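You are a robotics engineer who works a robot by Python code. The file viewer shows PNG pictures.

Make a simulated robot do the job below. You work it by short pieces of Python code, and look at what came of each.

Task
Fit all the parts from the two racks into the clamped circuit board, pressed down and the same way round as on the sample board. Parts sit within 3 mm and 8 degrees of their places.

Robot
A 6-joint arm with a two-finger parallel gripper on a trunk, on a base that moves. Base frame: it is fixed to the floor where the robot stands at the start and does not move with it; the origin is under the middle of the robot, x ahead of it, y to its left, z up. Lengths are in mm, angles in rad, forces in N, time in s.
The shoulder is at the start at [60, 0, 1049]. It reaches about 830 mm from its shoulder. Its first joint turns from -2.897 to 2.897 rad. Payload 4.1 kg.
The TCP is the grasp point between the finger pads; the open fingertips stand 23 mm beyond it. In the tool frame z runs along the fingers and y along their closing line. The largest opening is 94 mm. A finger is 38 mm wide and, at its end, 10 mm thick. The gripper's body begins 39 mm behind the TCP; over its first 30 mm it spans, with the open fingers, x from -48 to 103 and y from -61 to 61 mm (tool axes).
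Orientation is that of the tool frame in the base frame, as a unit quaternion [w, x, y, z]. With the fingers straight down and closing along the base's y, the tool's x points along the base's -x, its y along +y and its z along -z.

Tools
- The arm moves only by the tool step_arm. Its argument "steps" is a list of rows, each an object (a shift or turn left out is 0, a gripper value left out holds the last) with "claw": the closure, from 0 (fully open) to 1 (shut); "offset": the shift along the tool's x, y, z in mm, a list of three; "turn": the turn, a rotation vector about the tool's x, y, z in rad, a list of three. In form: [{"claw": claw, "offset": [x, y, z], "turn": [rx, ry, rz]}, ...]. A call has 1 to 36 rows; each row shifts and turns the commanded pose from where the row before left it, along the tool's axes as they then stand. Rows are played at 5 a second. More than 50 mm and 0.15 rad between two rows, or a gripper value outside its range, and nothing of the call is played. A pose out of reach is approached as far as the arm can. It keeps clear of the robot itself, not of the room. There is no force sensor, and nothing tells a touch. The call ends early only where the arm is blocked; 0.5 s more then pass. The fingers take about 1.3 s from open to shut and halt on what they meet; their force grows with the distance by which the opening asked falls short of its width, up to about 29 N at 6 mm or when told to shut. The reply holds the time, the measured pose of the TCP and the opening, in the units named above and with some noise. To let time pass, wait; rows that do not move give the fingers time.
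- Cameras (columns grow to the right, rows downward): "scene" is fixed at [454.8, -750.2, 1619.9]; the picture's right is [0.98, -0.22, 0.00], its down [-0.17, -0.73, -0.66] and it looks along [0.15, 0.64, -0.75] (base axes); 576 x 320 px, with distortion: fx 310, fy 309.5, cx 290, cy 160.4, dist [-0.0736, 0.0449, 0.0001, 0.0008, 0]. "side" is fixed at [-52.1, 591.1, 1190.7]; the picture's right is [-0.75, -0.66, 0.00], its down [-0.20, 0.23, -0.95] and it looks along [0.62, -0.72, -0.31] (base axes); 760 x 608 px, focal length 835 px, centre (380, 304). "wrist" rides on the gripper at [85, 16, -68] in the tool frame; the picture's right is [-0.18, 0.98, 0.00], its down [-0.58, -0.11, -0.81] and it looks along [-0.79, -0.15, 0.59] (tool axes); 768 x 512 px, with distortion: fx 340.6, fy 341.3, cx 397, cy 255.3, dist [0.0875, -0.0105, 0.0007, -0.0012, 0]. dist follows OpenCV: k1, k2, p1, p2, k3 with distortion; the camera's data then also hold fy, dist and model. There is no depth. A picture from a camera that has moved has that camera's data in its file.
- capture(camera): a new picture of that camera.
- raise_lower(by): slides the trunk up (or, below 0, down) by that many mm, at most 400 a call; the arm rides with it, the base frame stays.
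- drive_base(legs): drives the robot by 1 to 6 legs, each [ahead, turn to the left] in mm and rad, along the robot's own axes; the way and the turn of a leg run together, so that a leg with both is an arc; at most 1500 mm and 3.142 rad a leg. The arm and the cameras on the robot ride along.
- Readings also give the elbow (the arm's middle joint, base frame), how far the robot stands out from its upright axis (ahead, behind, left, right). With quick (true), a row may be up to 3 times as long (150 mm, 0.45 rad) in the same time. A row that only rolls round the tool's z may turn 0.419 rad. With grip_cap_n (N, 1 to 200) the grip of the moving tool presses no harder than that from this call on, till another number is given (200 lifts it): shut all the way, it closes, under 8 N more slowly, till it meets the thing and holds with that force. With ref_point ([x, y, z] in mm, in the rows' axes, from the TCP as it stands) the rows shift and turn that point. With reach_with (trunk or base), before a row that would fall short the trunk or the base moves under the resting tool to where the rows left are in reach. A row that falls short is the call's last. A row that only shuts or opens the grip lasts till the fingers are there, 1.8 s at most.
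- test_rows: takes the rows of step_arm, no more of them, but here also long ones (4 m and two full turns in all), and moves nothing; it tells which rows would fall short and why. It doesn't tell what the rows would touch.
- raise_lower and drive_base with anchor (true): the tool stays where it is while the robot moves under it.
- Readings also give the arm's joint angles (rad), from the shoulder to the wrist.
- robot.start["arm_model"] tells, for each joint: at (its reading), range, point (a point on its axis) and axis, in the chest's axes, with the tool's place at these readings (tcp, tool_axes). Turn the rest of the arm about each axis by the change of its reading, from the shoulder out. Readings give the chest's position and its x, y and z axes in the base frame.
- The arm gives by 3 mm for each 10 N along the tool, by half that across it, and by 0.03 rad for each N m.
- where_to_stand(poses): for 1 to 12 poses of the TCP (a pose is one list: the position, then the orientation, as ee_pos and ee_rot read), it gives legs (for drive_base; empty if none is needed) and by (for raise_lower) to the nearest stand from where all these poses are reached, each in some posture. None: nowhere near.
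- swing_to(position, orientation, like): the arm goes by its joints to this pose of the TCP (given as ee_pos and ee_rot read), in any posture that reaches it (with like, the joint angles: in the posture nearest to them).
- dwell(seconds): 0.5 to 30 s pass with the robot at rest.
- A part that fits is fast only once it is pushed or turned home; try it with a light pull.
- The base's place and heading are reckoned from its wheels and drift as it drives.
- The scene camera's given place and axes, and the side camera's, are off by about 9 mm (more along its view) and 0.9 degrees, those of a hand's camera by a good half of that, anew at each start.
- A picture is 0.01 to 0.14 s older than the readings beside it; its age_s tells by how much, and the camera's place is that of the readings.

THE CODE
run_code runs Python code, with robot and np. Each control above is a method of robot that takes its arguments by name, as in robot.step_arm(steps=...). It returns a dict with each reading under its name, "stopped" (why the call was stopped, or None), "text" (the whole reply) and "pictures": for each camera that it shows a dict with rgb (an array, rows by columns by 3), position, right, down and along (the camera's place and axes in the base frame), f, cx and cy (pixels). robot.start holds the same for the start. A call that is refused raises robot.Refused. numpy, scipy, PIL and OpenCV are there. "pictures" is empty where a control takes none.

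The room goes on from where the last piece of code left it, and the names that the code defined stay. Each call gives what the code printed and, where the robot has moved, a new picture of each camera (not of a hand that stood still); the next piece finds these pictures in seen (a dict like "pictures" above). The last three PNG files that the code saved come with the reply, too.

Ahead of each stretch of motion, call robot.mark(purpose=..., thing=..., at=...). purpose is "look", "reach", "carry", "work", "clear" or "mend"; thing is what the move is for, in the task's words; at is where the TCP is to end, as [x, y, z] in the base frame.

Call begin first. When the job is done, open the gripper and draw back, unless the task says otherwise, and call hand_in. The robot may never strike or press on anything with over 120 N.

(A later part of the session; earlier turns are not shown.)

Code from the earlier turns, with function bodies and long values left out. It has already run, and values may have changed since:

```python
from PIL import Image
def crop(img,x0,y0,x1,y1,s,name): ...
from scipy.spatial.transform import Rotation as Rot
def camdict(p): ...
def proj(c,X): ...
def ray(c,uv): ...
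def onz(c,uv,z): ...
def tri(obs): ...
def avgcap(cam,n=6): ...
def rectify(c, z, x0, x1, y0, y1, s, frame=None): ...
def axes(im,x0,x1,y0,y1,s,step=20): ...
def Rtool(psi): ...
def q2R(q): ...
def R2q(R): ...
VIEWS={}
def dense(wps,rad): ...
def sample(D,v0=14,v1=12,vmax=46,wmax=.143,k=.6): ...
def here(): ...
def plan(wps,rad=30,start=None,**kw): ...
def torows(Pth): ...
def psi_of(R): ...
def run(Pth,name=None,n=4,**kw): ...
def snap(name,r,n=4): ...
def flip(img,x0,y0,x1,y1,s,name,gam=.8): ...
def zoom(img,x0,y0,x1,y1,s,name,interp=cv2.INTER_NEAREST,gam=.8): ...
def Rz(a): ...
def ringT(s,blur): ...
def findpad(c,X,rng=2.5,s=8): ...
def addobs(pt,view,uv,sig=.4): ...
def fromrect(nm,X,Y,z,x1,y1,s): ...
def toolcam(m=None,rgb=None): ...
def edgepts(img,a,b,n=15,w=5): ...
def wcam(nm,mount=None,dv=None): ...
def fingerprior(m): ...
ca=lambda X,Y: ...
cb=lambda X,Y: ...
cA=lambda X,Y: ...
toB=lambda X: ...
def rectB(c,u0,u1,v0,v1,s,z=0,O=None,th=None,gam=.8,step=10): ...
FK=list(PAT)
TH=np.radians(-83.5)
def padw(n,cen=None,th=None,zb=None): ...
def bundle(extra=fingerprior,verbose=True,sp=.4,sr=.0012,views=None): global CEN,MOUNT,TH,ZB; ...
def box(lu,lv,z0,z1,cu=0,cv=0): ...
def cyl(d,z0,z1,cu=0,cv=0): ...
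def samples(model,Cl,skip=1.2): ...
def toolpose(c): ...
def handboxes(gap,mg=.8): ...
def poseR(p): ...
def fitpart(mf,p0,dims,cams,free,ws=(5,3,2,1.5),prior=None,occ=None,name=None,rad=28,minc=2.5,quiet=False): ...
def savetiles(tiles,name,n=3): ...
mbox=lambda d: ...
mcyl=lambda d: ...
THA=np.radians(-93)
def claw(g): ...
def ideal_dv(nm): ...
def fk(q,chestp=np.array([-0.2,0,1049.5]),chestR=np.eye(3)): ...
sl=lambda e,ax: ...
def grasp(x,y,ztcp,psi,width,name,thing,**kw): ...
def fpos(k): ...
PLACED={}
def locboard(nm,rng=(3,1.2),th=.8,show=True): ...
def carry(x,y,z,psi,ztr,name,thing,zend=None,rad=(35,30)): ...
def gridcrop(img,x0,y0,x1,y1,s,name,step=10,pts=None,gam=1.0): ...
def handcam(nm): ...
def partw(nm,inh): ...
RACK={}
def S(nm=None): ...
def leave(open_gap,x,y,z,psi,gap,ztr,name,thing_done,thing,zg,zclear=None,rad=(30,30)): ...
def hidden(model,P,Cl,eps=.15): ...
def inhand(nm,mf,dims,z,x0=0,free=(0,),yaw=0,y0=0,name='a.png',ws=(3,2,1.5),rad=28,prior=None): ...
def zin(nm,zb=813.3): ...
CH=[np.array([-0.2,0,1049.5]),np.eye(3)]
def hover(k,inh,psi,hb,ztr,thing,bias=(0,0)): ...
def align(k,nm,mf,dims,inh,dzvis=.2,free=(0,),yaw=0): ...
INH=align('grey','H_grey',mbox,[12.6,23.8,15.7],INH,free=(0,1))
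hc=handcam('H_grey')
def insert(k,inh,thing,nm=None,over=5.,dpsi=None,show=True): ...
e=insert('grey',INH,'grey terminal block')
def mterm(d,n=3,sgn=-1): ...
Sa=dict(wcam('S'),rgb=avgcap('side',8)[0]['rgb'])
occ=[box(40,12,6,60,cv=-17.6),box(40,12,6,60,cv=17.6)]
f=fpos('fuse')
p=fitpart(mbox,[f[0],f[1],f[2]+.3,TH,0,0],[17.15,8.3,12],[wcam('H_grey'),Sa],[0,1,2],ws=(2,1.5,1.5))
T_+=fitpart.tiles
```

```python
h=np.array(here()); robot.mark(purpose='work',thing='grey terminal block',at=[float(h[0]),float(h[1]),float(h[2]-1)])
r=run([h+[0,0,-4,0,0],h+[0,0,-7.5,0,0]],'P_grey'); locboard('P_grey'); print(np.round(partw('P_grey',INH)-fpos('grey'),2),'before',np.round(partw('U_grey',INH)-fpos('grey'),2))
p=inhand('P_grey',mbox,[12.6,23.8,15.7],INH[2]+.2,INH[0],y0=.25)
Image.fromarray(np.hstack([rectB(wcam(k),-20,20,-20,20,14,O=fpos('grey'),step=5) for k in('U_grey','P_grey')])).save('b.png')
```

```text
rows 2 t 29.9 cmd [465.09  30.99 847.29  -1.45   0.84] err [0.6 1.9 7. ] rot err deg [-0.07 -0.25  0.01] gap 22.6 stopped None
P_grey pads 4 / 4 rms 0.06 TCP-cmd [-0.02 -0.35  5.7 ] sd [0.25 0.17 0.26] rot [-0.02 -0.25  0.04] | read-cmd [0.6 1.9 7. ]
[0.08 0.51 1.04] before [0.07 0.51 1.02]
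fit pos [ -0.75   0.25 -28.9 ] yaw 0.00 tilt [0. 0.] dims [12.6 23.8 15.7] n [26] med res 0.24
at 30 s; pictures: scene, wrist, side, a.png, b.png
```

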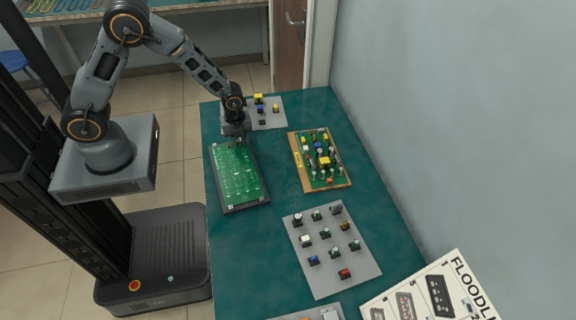

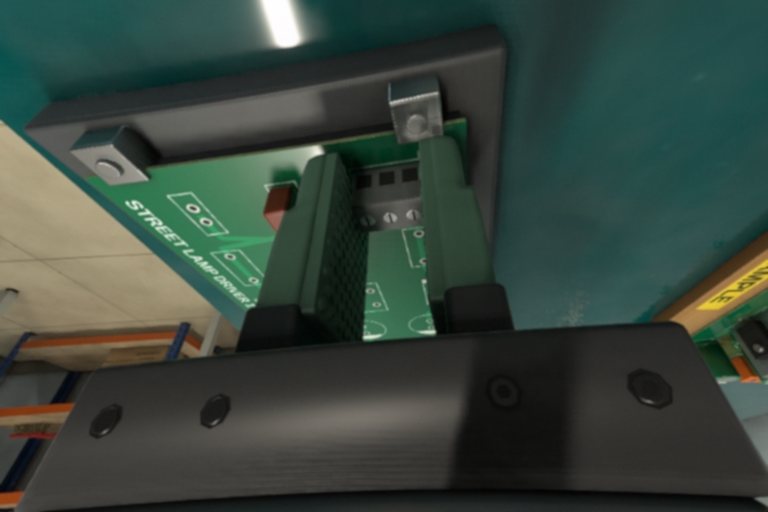

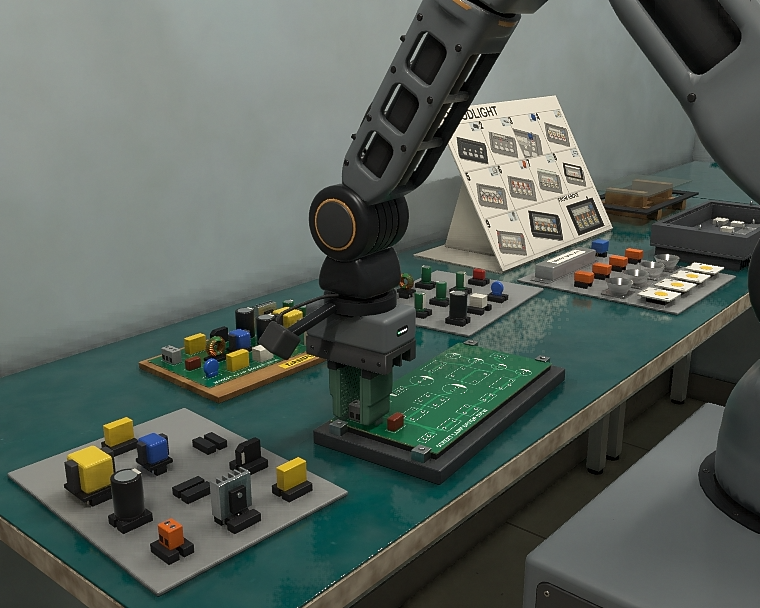

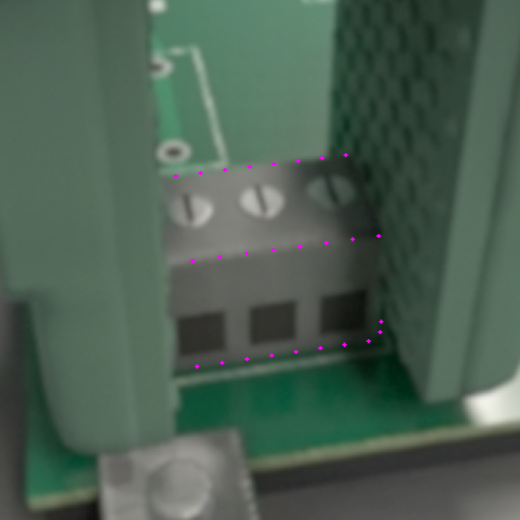

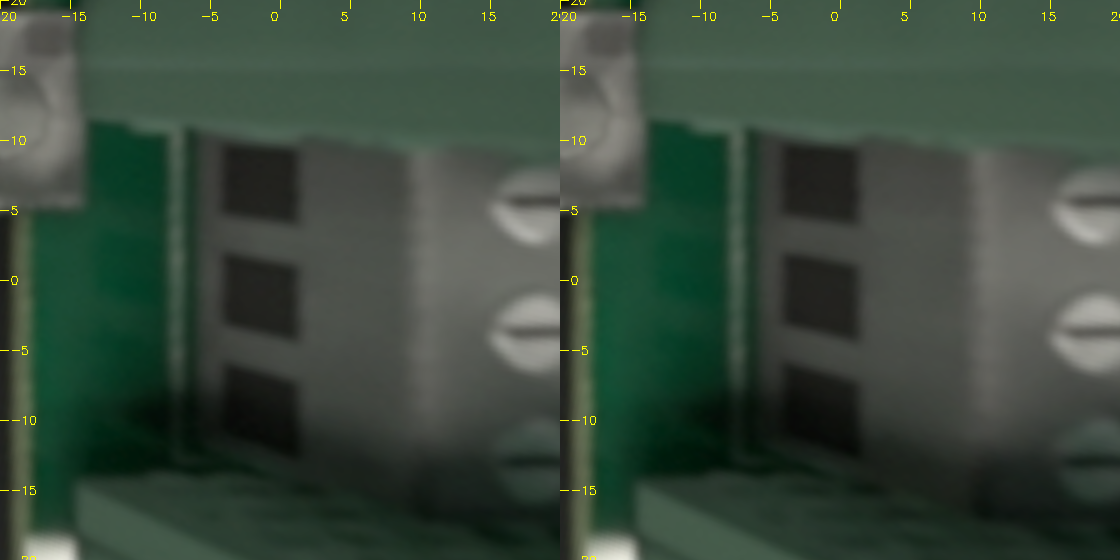

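```python
def leave(unload,open_gap,x,y,z,psi,gap,ztr,name,thing_done,thing,zg,rad=(30,30)):
    h=np.array(here()); robot.mark(purpose='clear',thing=thing_done,at=[float(h[0]),float(h[1]),float(ztr)])
    u=h+[0,0,unload,0,0]; o=u.copy(); o[4]=claw(open_gap); run([u,o] if unload else [o]); h=here()
    robot.mark(purpose='reach',thing=thing,at=[float(x),float(y),float(zg)])
    Pth=plan([[h[0],h[1],ztr,h[3],h[4]],[x,y,ztr,psi,claw(gap)],[x,y,z,psi,claw(gap)]],rad=rad,v0=12,v1=10,k=.7)
    t=robot.test_rows(steps=torows(Pth[:36]))['text']; assert t.startswith('every row'),t
    return run(Pth,name)
PLACED['grey']=1
p=fitpart(mbox,[446.3,273.8,813.2,THA,0,0],[12.6,15.8,15.8],[wcam('A0'),S()],[0,1,2,3,6,7,8]); RACK['orange']=p
r=leave(7.3,29,p[0],p[1],882,np.radians(-93),28,900,'A_orange','grey terminal block','orange terminal block',843)
p=fitpart(mbox,p[:6],p[6:],[wcam('A_orange')],[0,1,3],name='b.png')
f=fpos('grey'); q=fitpart(mbox,[f[0],f[1],f[2]+.3,TH,0,0],[12.6,23.8,15.7],[S('A_orange'),wcam('P_grey')],[0,1,2],ws=(2,1.5,1.5),name='a.png'); print(q[:3]-f)
```

```text
fit pos [445.78 274.14 812.79] yaw -93.19 tilt [0. 0.] dims [12.6  15.89 15.8 ] n [79, 80] med res 0.18
rows 2 t 30.8 cmd [465.09  30.99 854.59  -1.45   0.69] err [ 1.5 -0.6  0.6] rot err deg [-0.08 -0.09  0.01] gap 29.5 stopped None
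rows 9 t 33.2 cmd [445.78 274.14 882.    -1.62   0.7 ] err [ 1.  -0.5 -1. ] rot err deg [-0.   -0.16 -0.24] gap 28.0 stopped None
fit pos [445.39 272.4  812.79] yaw -92.49 tilt [0. 0.] dims [12.6  15.89 15.8 ] n [75] med res 0.49
fit pos [465.33  31.1  823.76] yaw -83.33 tilt [0. 0.] dims [12.6 23.8 15.7] n [80, 26] med res 0.20
[0.05366658 0.15563469 0.90014027]
at 33 s; pictures: scene, wrist, side, b.png, a.png
```

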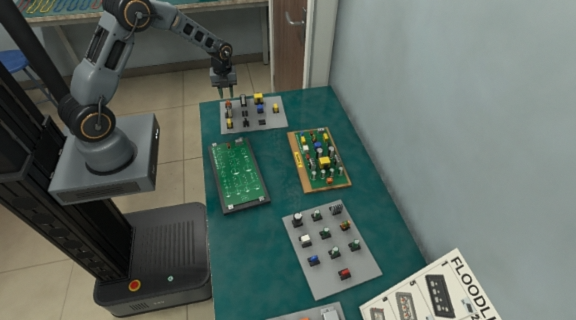

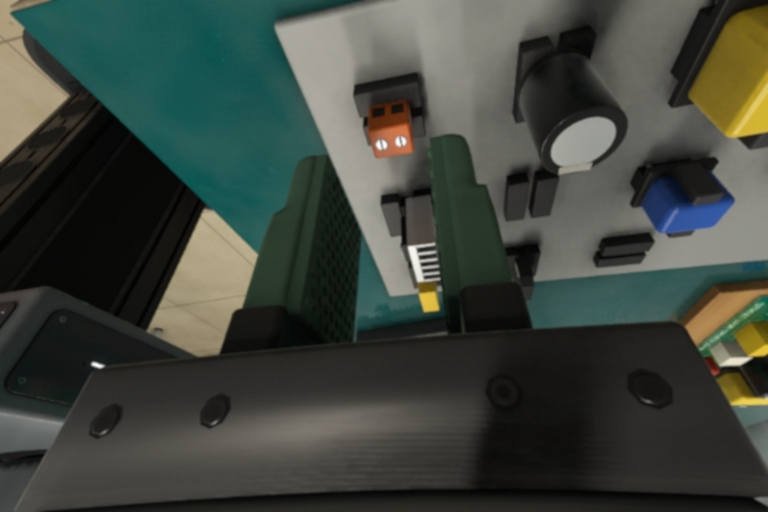

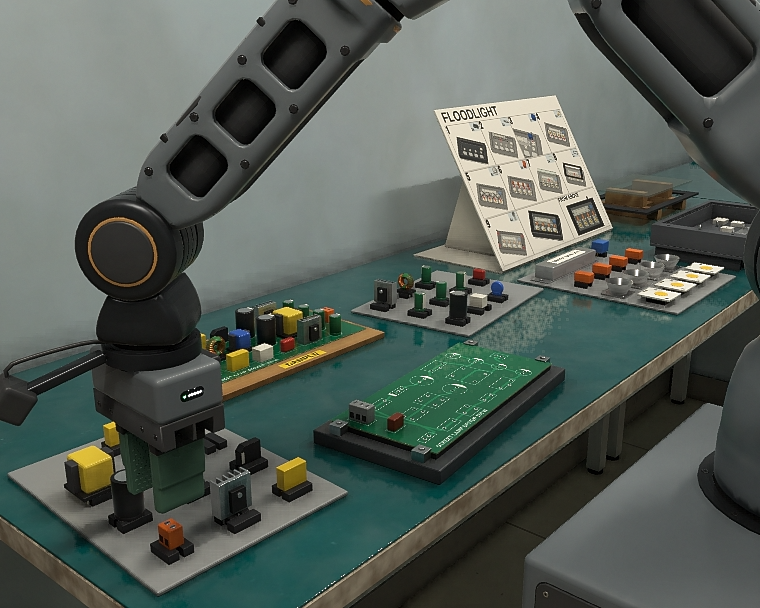

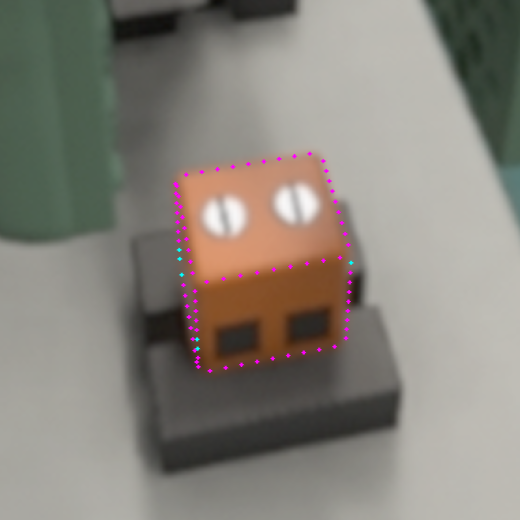

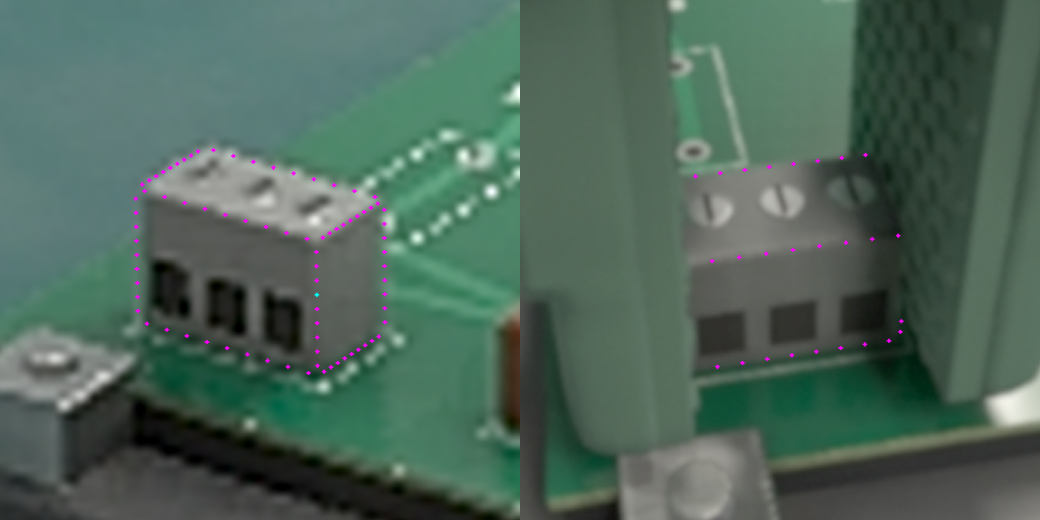

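```python
def zin(nm,zb=813.0):
    c=VIEWS[nm]; zs=[c['T'][2],toolpose(wcam(nm))[1][2],fk(c['q'],CH[0],CH[1])[0][2]+.3,c['cmd'][2]-.4]; print('TCP z est',np.round(zs,1)); return zb-np.mean(zs)
r=grasp(444.8,273.6,843,np.radians(-93),16,'G_orange','orange terminal block')
z=zin('G_orange'); p=inhand('G_orange',mbox,[12.6,15.9,15.8],z+.6,name='b.png'); INH=np.array([p[0],0,z]); print(INH)
assert 13<r['finger_gap']<17
r=hover('orange',INH,TH+np.pi,13,905,'orange terminal block')
INH=align('orange','H_orange',mbox,[12.6,15.9,15.8],INH,dzvis=.6)
```

```text
rows 5 t 35.1 cmd [444.8  273.6  843.    -1.62   0.93] err [ 2.2  0.6 -0.8] rot err deg [-0.08 -0.08 -0.24] gap 14.9 stopped None
TCP z est [842.2 842.2 842.5 842.6]
fit pos [ -1.     0.   -28.78] yaw 0.00 tilt [0. 0.] dims [12.6 15.9 15.8] n [23] med res 0.29
[ -1.00285381   0.         -29.37764071]
rows 27 t 41.0 cmd [ 456.52 -202.9   865.23    1.69    0.93] err [1.5 0.1 0.2] rot err deg [-0.24 -0.1  -0.02] gap 14.9 stopped None
H_orange pads 6 / 6 rms 0.07 TCP-cmd [ 1.49  0.77 -1.04] sd [0.11 0.16 0.22] rot [-0.03 -0.01 -0.15] | read-cmd [1.5 0.1 0.2]
part vs footprint [ 1.49  0.76 11.96]
H_orange pads 6 / 6 rms 0.07 TCP-cmd [ 1.49  0.77 -1.04] sd [0.11 0.16 0.22] rot [-0.03 -0.01 -0.15] | read-cmd [1.5 0.1 0.2]
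fit pos [ -0.82   0.   -28.78] yaw 0.00 tilt [0. 0.] dims [12.6 15.9 15.8] n [24] med res 0.14
part vs footprint [ 1.47  0.93 11.96]
at 41 s; pictures: scene, wrist, side, b.png, a.png
```

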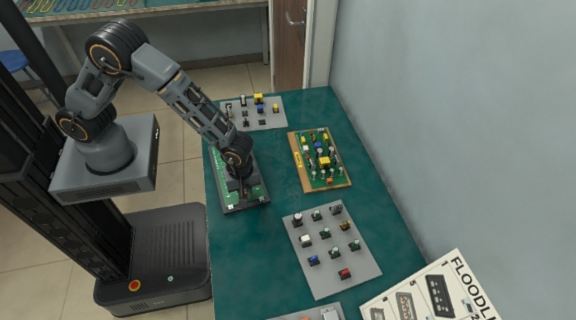

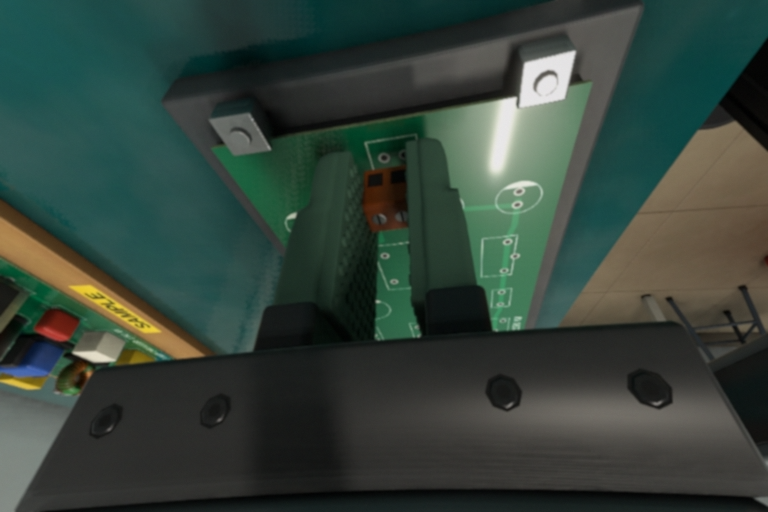

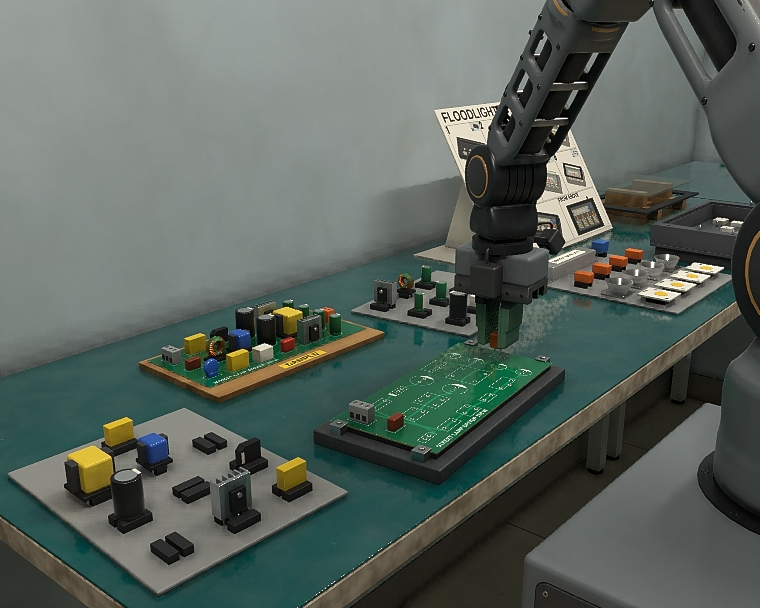

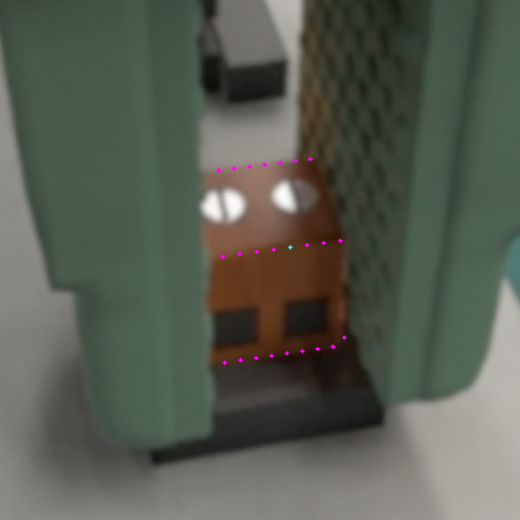

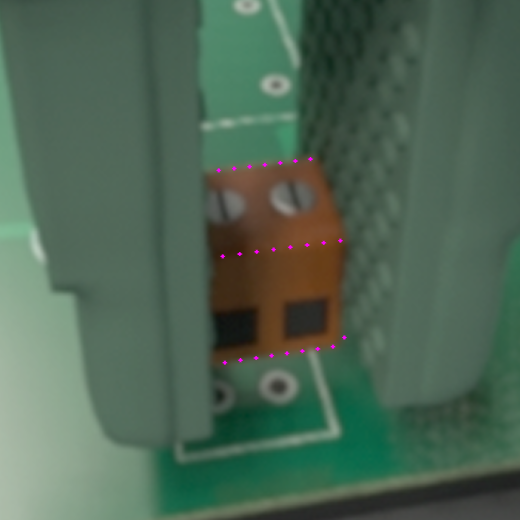

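```python
def insert(k,inh,thing,nm=None,over=6.,dpsi=None):
    nm=nm or 'H_'+k; e=partw(nm,inh)-fpos(k); h=np.array(here()); Rt,T=toolpose(wcam(nm))
    if dpsi is None: dpsi=-Rot.from_matrix(Rt@Rtool(TH+np.pi*np.round((h[3]-TH)/np.pi)).T).as_rotvec()[2]
    seat=h+np.r_[-e,dpsi,0]; insert.seat=seat; robot.mark(purpose='carry',thing=thing,at=[float(x) for x in seat[:3]])
    hs=[]; z=e[2]
    while z>13.5: z=max(9.,z-min(14,max(6,(z-9)*.6))) if z-9>6 else 9.; hs.append(z)
    if not hs or hs[-1]>9.1: hs.append(min(9.,e[2]-1))
    hs+=[6.5,4.3,2.0]
    r=run([seat+[0,0,z,0,0] for z in hs],'D_'+k,n=2); locboard('D_'+k); e2=partw('D_'+k,inh)-fpos(k); print(' pins in?',np.round(e2,2))
    if e2[2]>4.6: print('NOT IN'); return None
    robot.mark(purpose='work',thing=thing,at=[float(x) for x in seat[:3]])
    r=run([seat+[0,0,z,0,0] for z in(-1,-3.5,-over)],'P_'+k); locboard('P_'+k); e3=partw('P_'+k,inh)-fpos(k); print(' pressed',np.round(e3,2))
    return e3
def platecheck(k,nms,name='b.png',R_=24):
    Image.fromarray(np.hstack([rectB(wcam(n),-R_,R_,-R_,R_,int(520/(2*R_)),O=fpos(k),step=5) for n in nms])).save(name)
e=insert('orange',INH,'orange terminal block')
nm='P_orange' if e is not None else 'D_orange'
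p=inhand(nm,mbox,[12.6,15.9,15.8],INH[2]+.6,INH[0]); platecheck('orange',['H_orange','D_orange',nm])
```

```text
rows 4 t 42.0 cmd [ 455.05 -203.83  855.27    1.69    0.93] err [ 1.6  0.2 -0.7] rot err deg [-0.24 -0.1  -0.25] gap 14.9 stopped None
D_orange pads 5 / 5 rms 0.05 TCP-cmd [ 1.33  0.59 -0.74] sd [0.19 0.24 0.27] rot [-0.08 -0.03 -0.31] | read-cmd [ 1.6  0.2 -0.7]
 pins in? [-0.14 -0.21  2.3 ]
rows 3 t 42.8 cmd [ 455.05 -203.83  847.27    1.69    0.93] err [ 1.4 -0.1  6.2] rot err deg [-0.23 -0.26 -0.25] gap 14.9 stopped None
P_orange pads 5 / 5 rms 0.04 TCP-cmd [1.34 0.78 5.3 ] sd [0.18 0.24 0.26] rot [-0.13 -0.24 -0.36] | read-cmd [ 1.4 -0.1  6.2]
 pressed [-0.03 -0.04  0.34]
fit pos [ -0.9    0.   -28.78] yaw 0.00 tilt [0. 0.] dims [12.6 15.9 15.8] n [24] med res 0.27
at 43 s; pictures: scene, wrist, side, a.png, b.png
```

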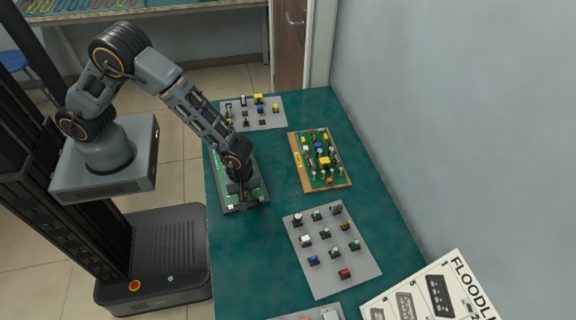

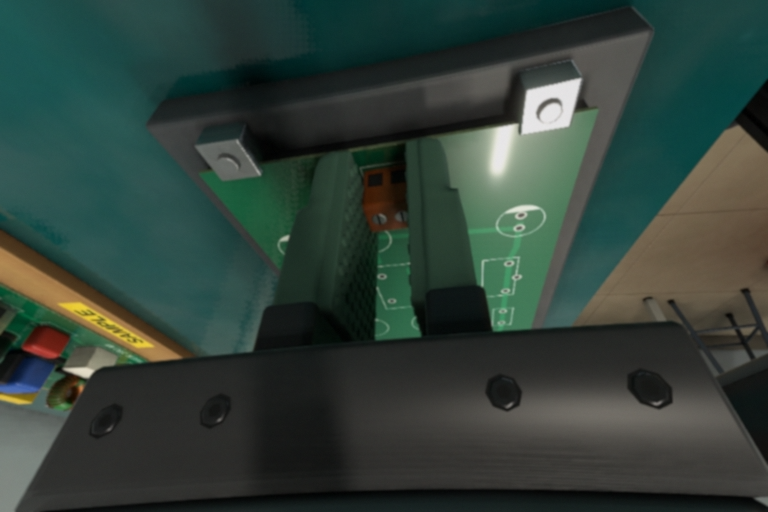

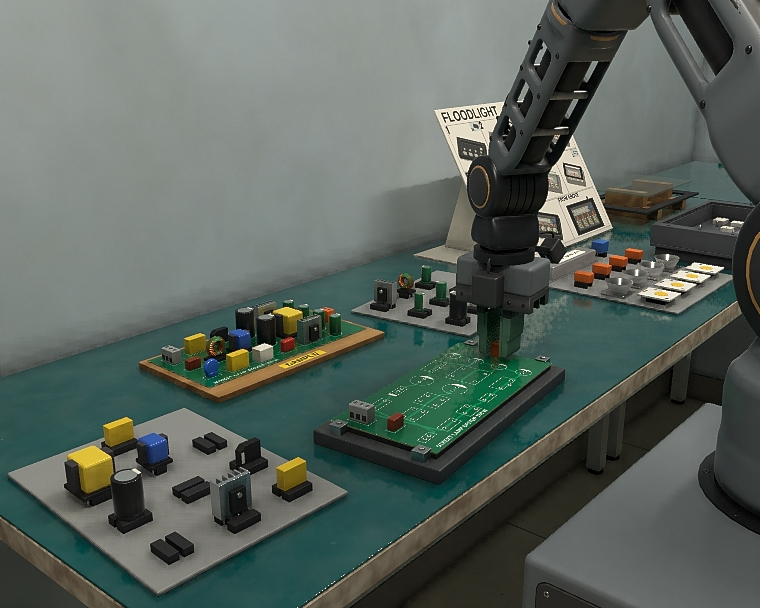

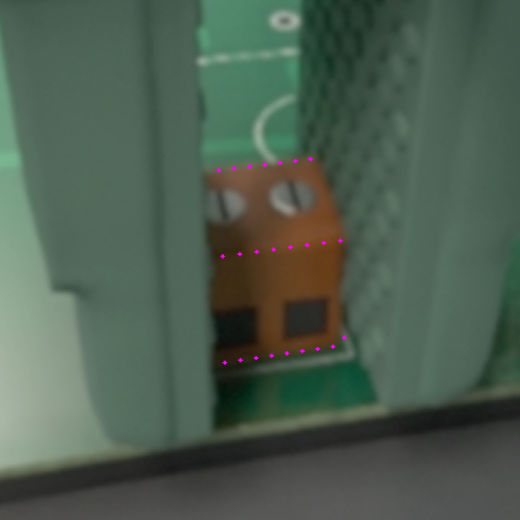

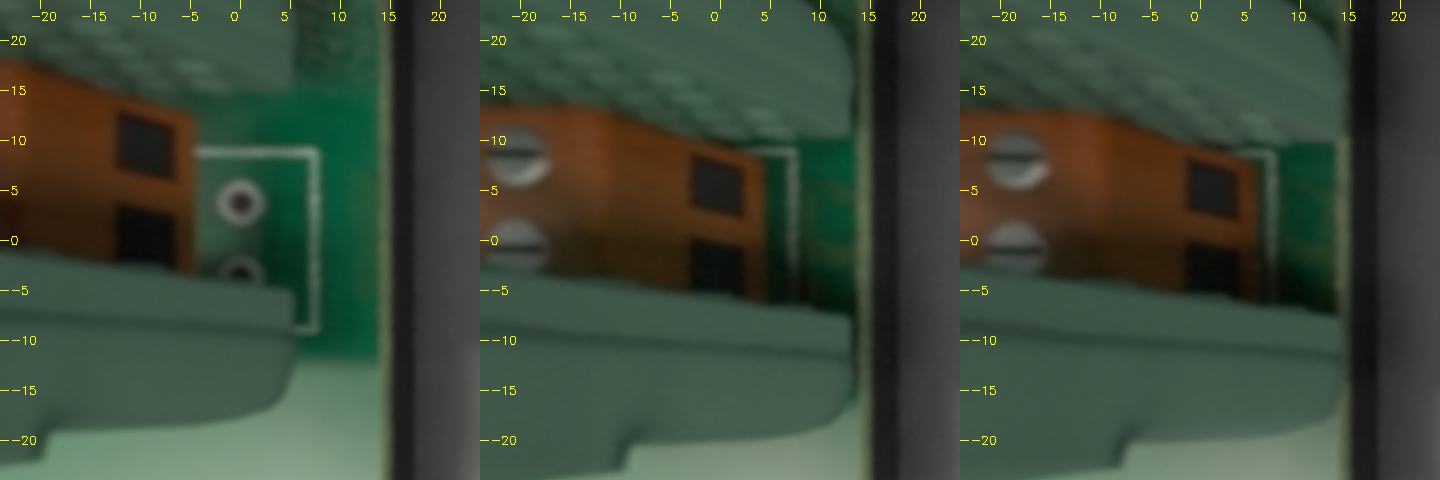

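```python
PLACED['orange']=1
BO=fpos('capmid'); UV={k:((fpos(k)-BO)@Rz(TH))[:2] for k in FK}
print({k:np.round(v,1).tolist() for k,v in UV.items()})
def mtr(d): # base u,v,h ; coil u,v,top ; core u,v,top
    return [box(d[0],d[1],0,d[2]),box(d[3],d[4],d[2],d[5]),box(d[6],d[7],d[2],d[8])]
def mhs(d): # u,v,h ; transistor u, thickness, z0, z1
    return [box(d[0],d[1],0,d[2]),box(d[3],d[4],d[5],d[6],cv=-d[1]/2-d[4]/2)]
def mbr(d):
    L,Wd,H,ch=d; m=[box(L-ch,Wd,0,H,cu=ch/2),box(ch+.01,Wd,0,H-ch,cu=-L/2+ch/2)]
    out=[('o',)+b_[1:] for b_ in m]
    for s in(-1,1):
        pl=[(-L/2,0),(L/2,0),(L/2,H),(-L/2+ch,H),(-L/2,H-ch),(-L/2,0)]
        out+=[('l',(a[0],s*Wd/2,a[1]),(b_[0],s*Wd/2,b_[1])) for a,b_ in zip(pl[:-1],pl[1:])]
    out+=[('l',(a[0],-Wd/2,a[1]),(a[0],Wd/2,a[1])) for a in pl[:-1]]
    return out
def mcap(d): return [cyl(d[0],0,d[1]),cyl(d[2],d[1]-.1,d[1]+.2)]
ZR=812.2; T_=[]
RACK['blue']=fitpart(mtr,[567,206,ZR,THA,0,0],[28,26,3,19,24,26,28,9,24],[wcam('A0'),S()],[0,1,2,3]+list(range(6,15))); T_+=fitpart.tiles
RACK['trafo']=fitpart(mtr,[570,268,ZR,THA,0,0],[40,36,3,27,34,34,40,12,32],[wcam('A0'),S()],[0,1,2,3]+list(range(6,15)),rad=36); T_+=fitpart.tiles
RACK['capfar']=fitpart(mcap,[507.7,271.3,ZR,THA,0,0],[25,36,20],[wcam('A0'),S()],[0,1,2,6,7,8],rad=36); T_+=fitpart.tiles
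savetiles(T_,'a.png'); T_=[]
RACK['hsfar']=fitpart(mhs,[448,212,ZR,THA,0,0],[32,14,32,15,4.5,3,23],[wcam('A0'),S()],[0,1,2,3]+list(range(6,13)),rad=36); T_+=fitpart.tiles
RACK['bridge']=fitpart(mbr,[502,147,ZR,THA,0,0],[24,8,20,5],[wcam('A_grey'),S()],[0,1,2,3,6,7,8,9]); T_+=fitpart.tiles
RACK['ynear']=fitpart(mbox,[440,150,ZR+.3,THA,0,0],[25.6,10.7,19.4],[wcam('A_orange'),S()],[0,1,3]); T_+=fitpart.tiles
savetiles(T_,'b.png')
RACK['yfar']=fitpart(mbox,[628.5,203,ZR+.3,THA,0,0],[25.6,10.7,19.4],[wcam('A0'),S()],[0,1,2,3,6,7,8])
```

```text
{'grey': [-118.1, 40.0], 'yfar': [-78.1, 46.0], 'bridge': [-39.1, 48.3], 'capfar': [-0.0, 42.0], 'hsfar': [43.1, 52.1], 'orange': [114.2, 4.1], 'fuse': [-114.2, 1.9], 'toroid': [-78.1, 4.0], 'blue': [-39.0, 6.0], 'capmid': [0.0, 0.0], 'trafo': [43.1, 6.0], 'var': [-114.0, -34.1], 'ynear': [-78.1, -38.1], 'relay': [-39.0, -38.0], 'red': [0.0, -40.0], 'hsnear': [43.1, -36.0], 'g1': [84.2, -42.0], 'g2': [84.3, -11.0], 'g3': [84.3, 19.1], 'g4': [84.2, 49.7]}
fit pos [567.63 206.83 812.65] yaw -92.56 tilt [0. 0.] dims [24.45 26.03  2.18 17.57 20.74 23.25 27.47  9.39 22.85] n [165, 165] med res 0.27
fit pos [569.82 268.76 815.08] yaw -92.99 tilt [0. 0.] dims [39.48 36.62 -0.01 26.06 31.28 28.11 39.56 12.99 27.57] n [173, 169] med res 0.29
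fit pos [507.95 271.47 812.29] yaw -93.00 tilt [0. 0.] dims [24.04 35.67 18.52] n [111, 115] med res 0.30
fit pos [447.53 211.91 812.11] yaw -91.06 tilt [0. 0.] dims [32.41 13.23 31.89 15.75  2.69  2.26 21.93] n [88, 134] med res 0.23
fit pos [503.12 147.16 811.75] yaw -92.44 tilt [0. 0.] dims [23.37  7.75 18.76  4.6 ] n [84, 96] med res 0.21
fit pos [440.36 150.4  812.5 ] yaw -94.33 tilt [0. 0.] dims [25.6 10.7 19.4] n [72, 81] med res 0.29
fit pos [629.7  203.93 812.06] yaw -92.32 tilt [0. 0.] dims [25.68 10.73 19.54] n [80, 81] med res 0.15
at 43 s; pictures: a.png, b.png
```

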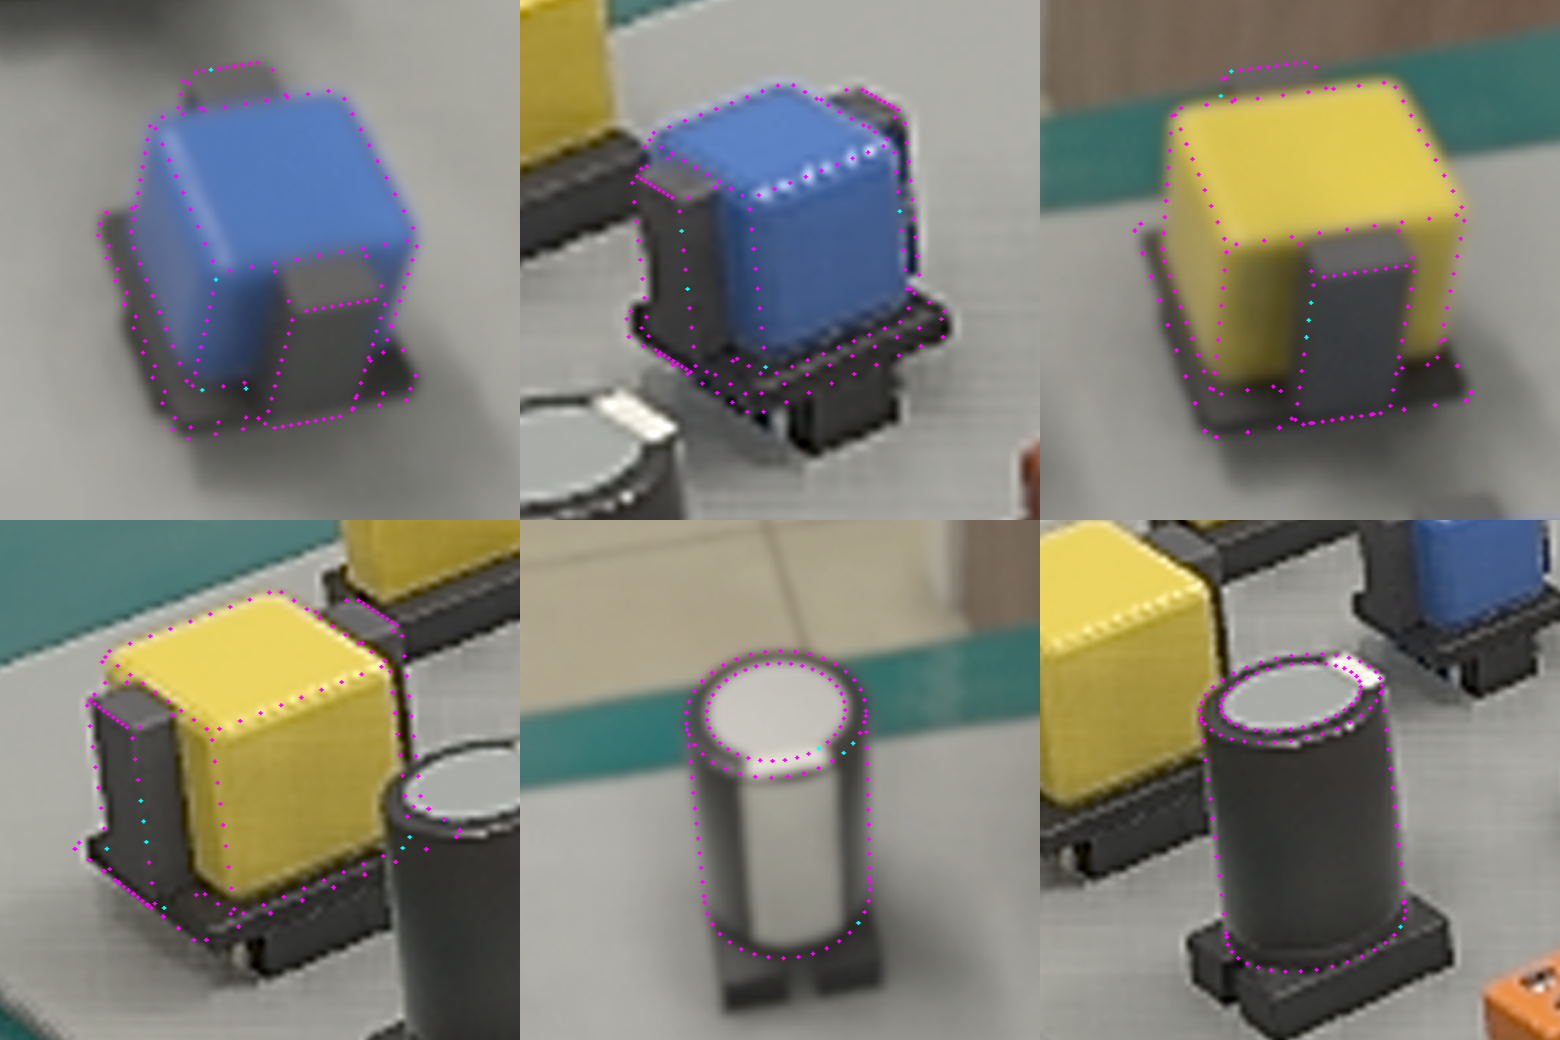

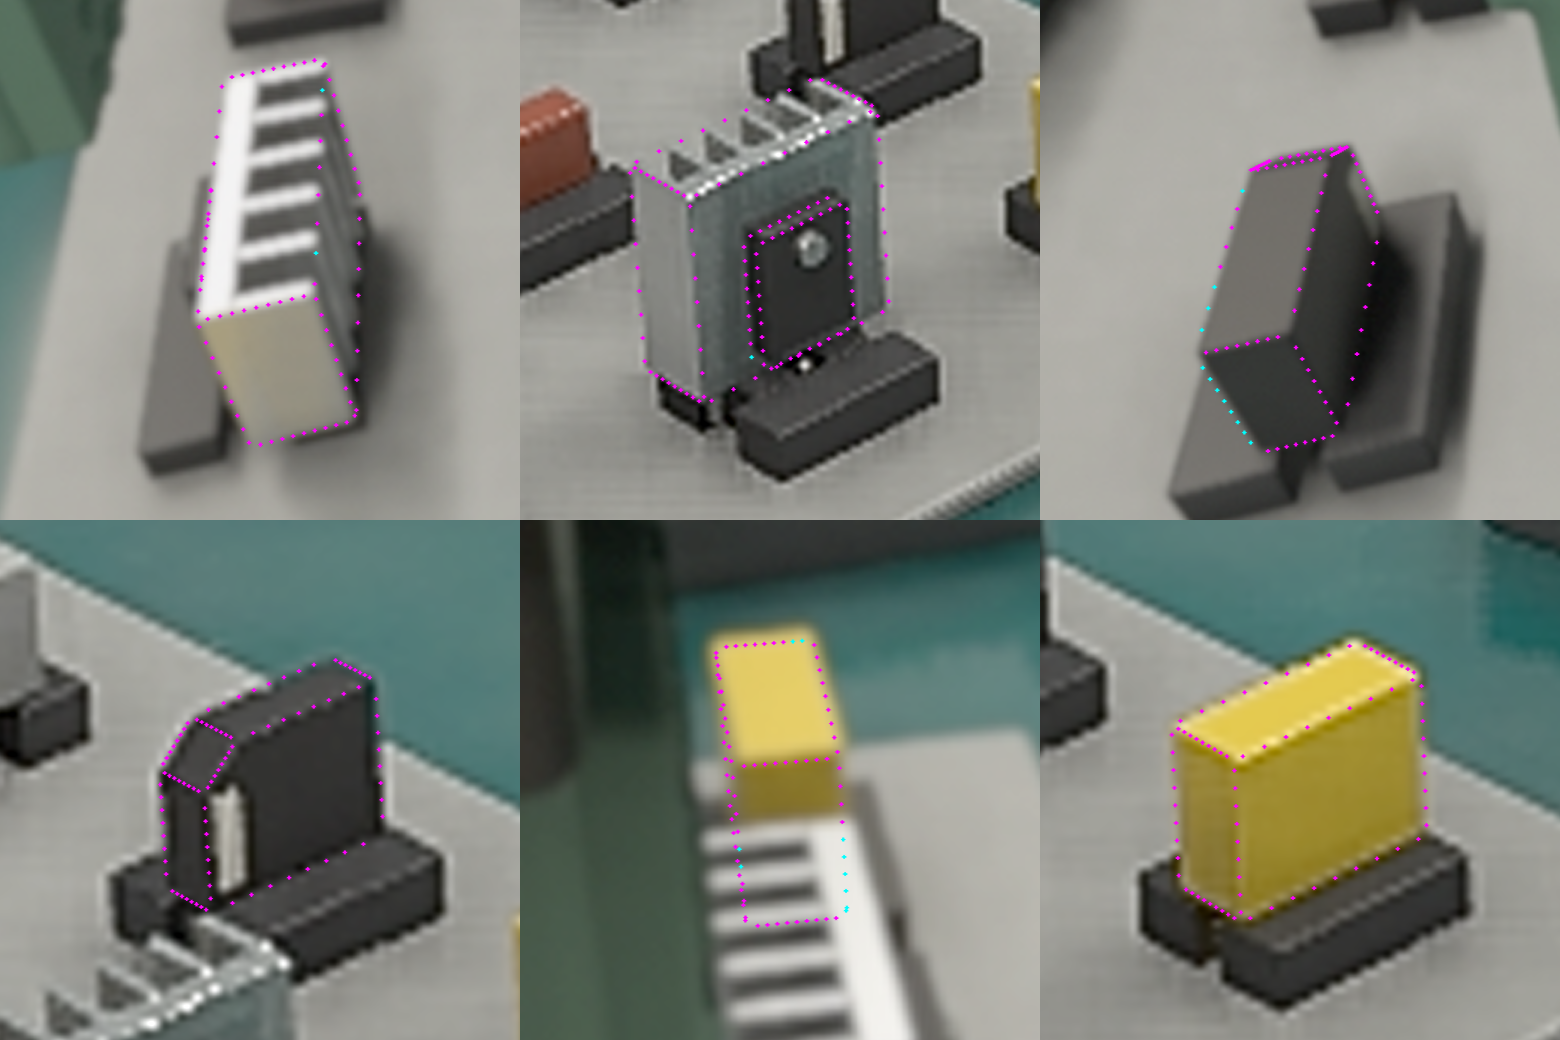

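```python
def leave(unload,open_gap,x,y,z,psi,gap,ztr,name,thing_done,thing,zg,rad=(30,30),zopen=None):
    h=np.array(here()); robot.mark(purpose='clear',thing=thing_done,at=[float(h[0]),float(h[1]),float(ztr)])
    u=h+[0,0,unload,0,0]; o=u.copy(); o[4]=claw(open_gap); run([u,o] if unload else [o]); h=here()
    robot.mark(purpose='reach',thing=thing,at=[float(x),float(y),float(zg)])
    if abs(gap-open_gap)<3.5: gap=open_gap
    Pth=plan([[h[0],h[1],ztr,h[3],h[4]],[x,y,ztr,psi,h[4]],[x,y,z,psi,h[4]]],rad=rad,v0=12,v1=10,k=.7)
    i=int(np.argmax(Pth[:,2]>(zopen or ztr-6))); Pth[i:,4]=claw(gap)
    t=robot.test_rows(steps=torows(Pth[:36]))['text']; assert t.startswith('every row'),t
    return run(Pth,name)
def pick(k,mf,p,psi,ztcp,width,thing,free=(0,1),off=0.,tol=3.5,name='b.png',rad=28):
    nm='A_'+k; c=wcam(nm); Rt,T=toolpose(c); h=np.array(here())
    p0=p.copy(); p0[:3]+=T-h[:3]-np.array([.7,0.3,-.9])   # take out the camera reading's noise
    q=fitpart(mf,p0[:6],p0[6:],[c],free,name=name,rad=rad); rel=(q[:3]-T)[:2]; print('part - TCP',np.round(rel,2))
    tg=h[:2]+rel-off*np.array([np.cos(psi),np.sin(psi)]); assert np.linalg.norm(tg-h[:2])<tol
    r=grasp(tg[0],tg[1],ztcp,psi,width,'G_'+k,thing); assert width-3.6<r['finger_gap']<width+1.5, r['finger_gap']
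    return q
PSA=np.radians(87.3); PSB=TH+np.pi
p=RACK['ynear']; p[3]=np.radians(-92.7)
r=leave(6.2,22,p[0]-.7,p[1],882,PSA,24,895,'A_ynear','orange terminal block','yellow box capacitor',844)
q=pick('ynear',mbox,p,PSA,844,11,'yellow box capacitor')
z=zin('G_ynear'); p=inhand('G_ynear',mbox,[25.65,10.7,19.5],z+.2,name='c.png'); INH=np.array([p[0],0,z]); print(INH)
r=hover('ynear',INH,PSB,13,892,'yellow box capacitor',bias=(.6,.7))
INH=align('ynear','H_ynear',mbox,[25.65,10.7,19.5],INH)
```

```text
rows 2 t 43.7 cmd [ 455.05 -203.83  853.47    1.69    0.77] err [-0.3  0.4  0.5] rot err deg [-0.15 -0.17 -0.25] gap 22.2 stopped None
rows 11 t 46.4 cmd [439.66 150.4  882.     1.52   0.77] err [ 2.1 -0.  -0.4] rot err deg [-0.09 -0.24  0.11] gap 22.2 stopped None
fit pos [440.52 148.13 812.77] yaw -92.70 tilt [0. 0.] dims [25.6 10.7 19.4] n [80] med res 0.26
part - TCP [ 0.35 -2.68]
rows 5 t 48.5 cmd [440.01 147.72 844.     1.52   0.98] err [ 0.8 -0.2 -0.2] rot err deg [-0.   -0.16  0.11] gap 10.0 stopped None
TCP z est [843.8 843.2 844.  843.6]
fit pos [  0.45   0.   -30.43] yaw 0.00 tilt [0. 0.] dims [25.65 10.7  19.5 ] n [21] med res 0.41
[  0.45122051   0.         -30.62873525]
rows 8 t 50.5 cmd [391.84 -19.01 866.48   1.69   0.98] err [ 3.1 -0.4 -1.2] rot err deg [ 0.15  0.17 -0.02] gap 10.0 stopped None
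H_ynear pads 14 / 14 rms 0.17 TCP-cmd [ 0.62  0.62 -1.47] sd [0.07 0.07 0.12] rot [-0.04  0.23 -0.21] | read-cmd [ 3.1 -0.4 -1.2]
part vs footprint [-0.1  -0.1  11.53]
H_ynear pads 14 / 14 rms 0.17 TCP-cmd [ 0.62  0.62 -1.47] sd [0.07 0.07 0.12] rot [-0.04  0.23 -0.21] | read-cmd [ 3.1 -0.4 -1.2]
fit pos [  0.33   0.   -30.43] yaw 0.00 tilt [0. 0.] dims [25.65 10.7  19.5 ] n [21] med res 0.63
part vs footprint [-0.08 -0.22 11.53]
at 51 s; pictures: scene, wrist, side, b.png, c.png, a.png
```

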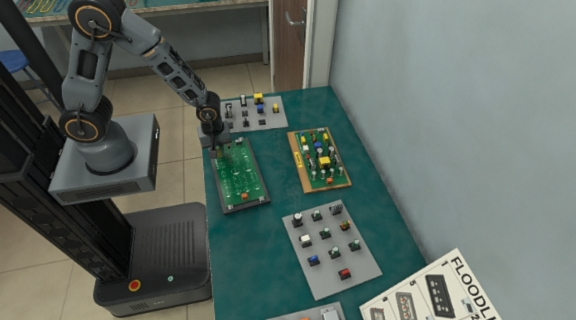

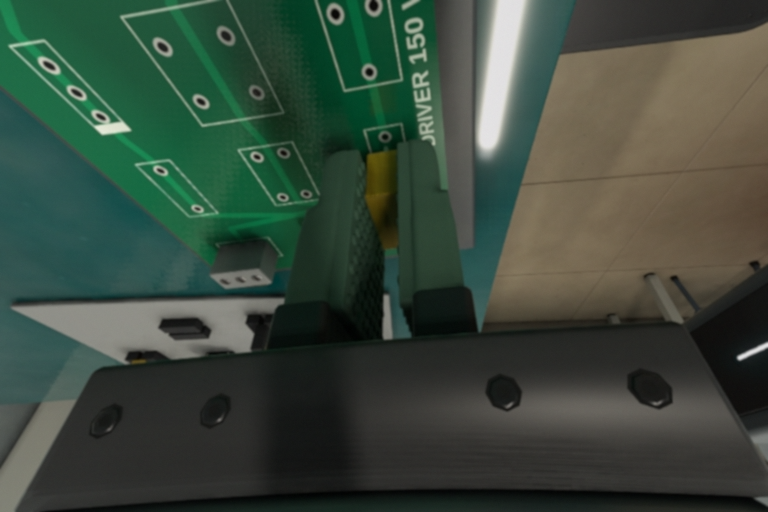

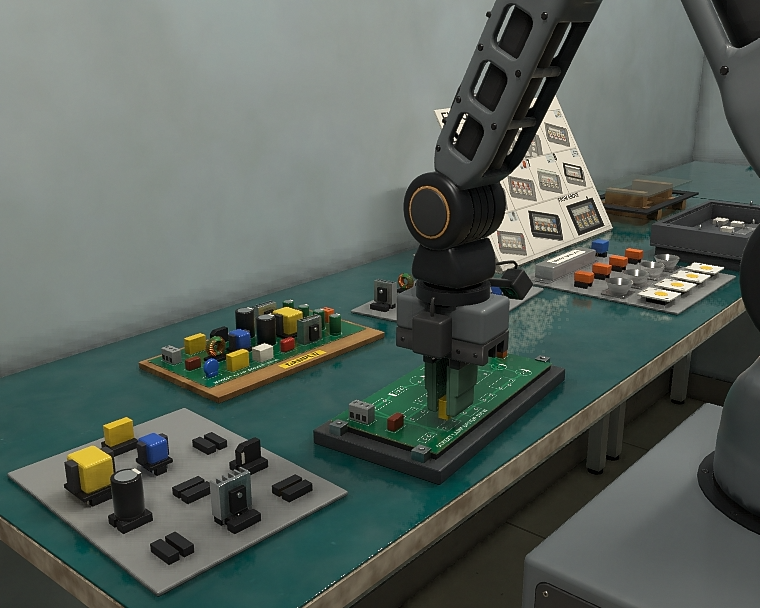

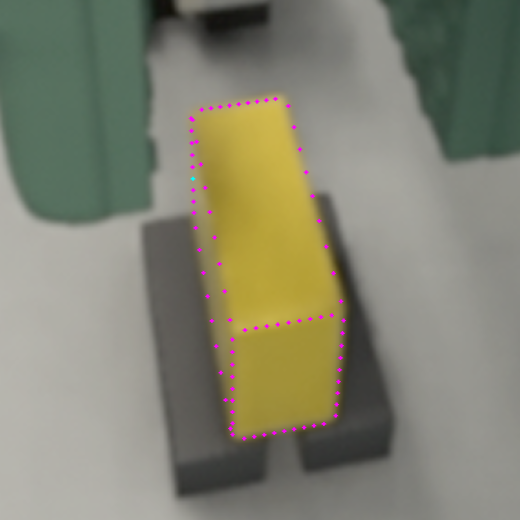

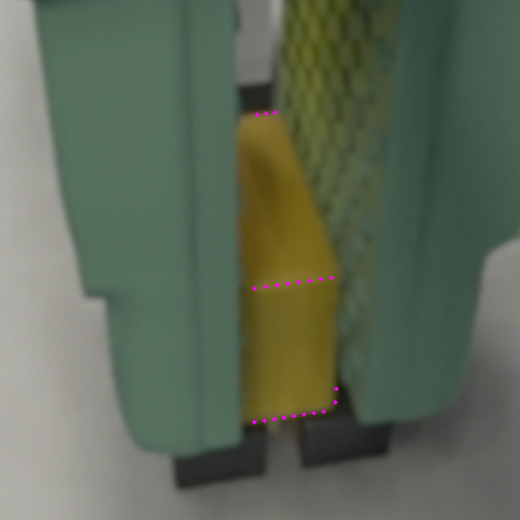

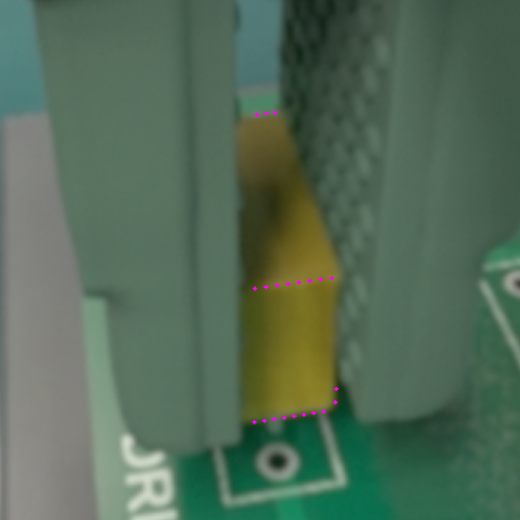

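```python
def seat(k,inh,thing,**kw):
    e=insert(k,inh,thing,**kw)
    platecheck(k,['H_'+k,'D_'+k]+(['P_'+k] if e is not None else []),'p.png')
    assert e is not None and -0.9<e[2]<0.9 and np.hypot(*e[:2])<1.2, e
    PLACED[k]=1; return kw.get('over',6.)+e[2]
un=seat('ynear',INH,'yellow box capacitor')
p=RACK['yfar']; p[3]=np.radians(-92.7)
r=leave(un,17,p[0]-.7,p[1]-.7,884,PSA,24,897,'A_yfar','yellow box capacitor','second yellow box capacitor',844)
q=pick('yfar',mbox,p,PSA,844,11,'second yellow box capacitor')
z=zin('G_yfar'); p=inhand('G_yfar',mbox,[25.65,10.7,19.5],z+.2,name=None); INH=np.array([p[0],0,z]); print(INH)
r=hover('yfar',INH,PSB,14,903,'second yellow box capacitor',bias=(.6,.7))
INH=align('yfar','H_yfar',mbox,[25.65,10.7,19.5],INH)
```

```text
rows 4 t 51.7 cmd [391.92 -18.79 856.95   1.69   0.98] err [ 1.2 -0.   1. ] rot err deg [-0.01  0.16 -0.4 ] gap 10.0 stopped None
D_ynear pads 14 / 14 rms 0.24 TCP-cmd [0.79 0.51 0.81] sd [0.05 0.06 0.12] rot [-0.01  0.15 -0.41] | read-cmd [ 1.2 -0.   1. ]
 pins in? [ 0.21 -0.09  4.28]
rows 3 t 52.7 cmd [391.92 -18.79 848.95   1.69   0.98] err [ 1.5 -0.5  5.9] rot err deg [ 0.08  0.09 -0.07] gap 10.0 stopped None
P_ynear pads 14 / 14 rms 0.24 TCP-cmd [0.73 0.48 4.66] sd [0.05 0.06 0.11] rot [ 0.04  0.02 -0.28] | read-cmd [ 1.5 -0.5  5.9]
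 pressed [ 0.22 -0.1   0.13]
rows 2 t 53.6 cmd [391.92 -18.79 855.08   1.69   0.82] err [ 1.5 -0.5 -0.2] rot err deg [ 0.08  0.09 -0.07] gap 16.9 stopped None
rows 10 t 56.1 cmd [629.   203.23 884.     1.52   0.74] err [ 2.6  0.6 -0.7] rot err deg [0.   0.   0.02] gap 24.3 stopped None
fit pos [629.7  202.96 813.13] yaw -92.70 tilt [0. 0.] dims [25.68 10.73 19.54] n [74] med res 0.33
part - TCP [-1.23 -1.31]
rows 5 t 57.8 cmd [627.77 201.92 844.     1.52   0.98] err [ 1.1 -0.   0.6] rot err deg [-0.   -0.16  0.02] gap 10.2 stopped None
TCP z est [844.6 841.9 843.4 843.6]
fit pos [  0.34   0.   -30.17] yaw 0.00 tilt [0. 0.] dims [25.65 10.7  19.5 ] n [21] med res 0.49
[  0.33903264   0.         -30.3729624 ]
rows 10 t 60.3 cmd [475.34  -9.11 867.23   1.69   0.98] err [ 1.4 -0.9 -0.7] rot err deg [ 0.17 -0.15 -0.19] gap 10.2 stopped None
H_yfar pads 6 / 6 rms 0.07 TCP-cmd [ 1.44  0.67 -1.07] sd [0.09 0.11 0.18] rot [-0.03 -0.25 -0.2 ] | read-cmd [ 1.4 -0.9 -0.7]
part vs footprint [ 0.98 -0.05 12.93]
H_yfar pads 6 / 6 rms 0.07 TCP-cmd [ 1.45  0.67 -1.07] sd [0.09 0.11 0.18] rot [-0.03 -0.25 -0.2 ] | read-cmd [ 1.4 -0.9 -0.7]
fit pos [  0.31   0.   -30.17] yaw 0.00 tilt [0. 0.] dims [25.65 10.7  19.5 ] n [21] med res 0.54
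part vs footprint [ 0.98 -0.08 12.93]
at 60 s; pictures: scene, wrist, side, p.png, b.png, a.png
```

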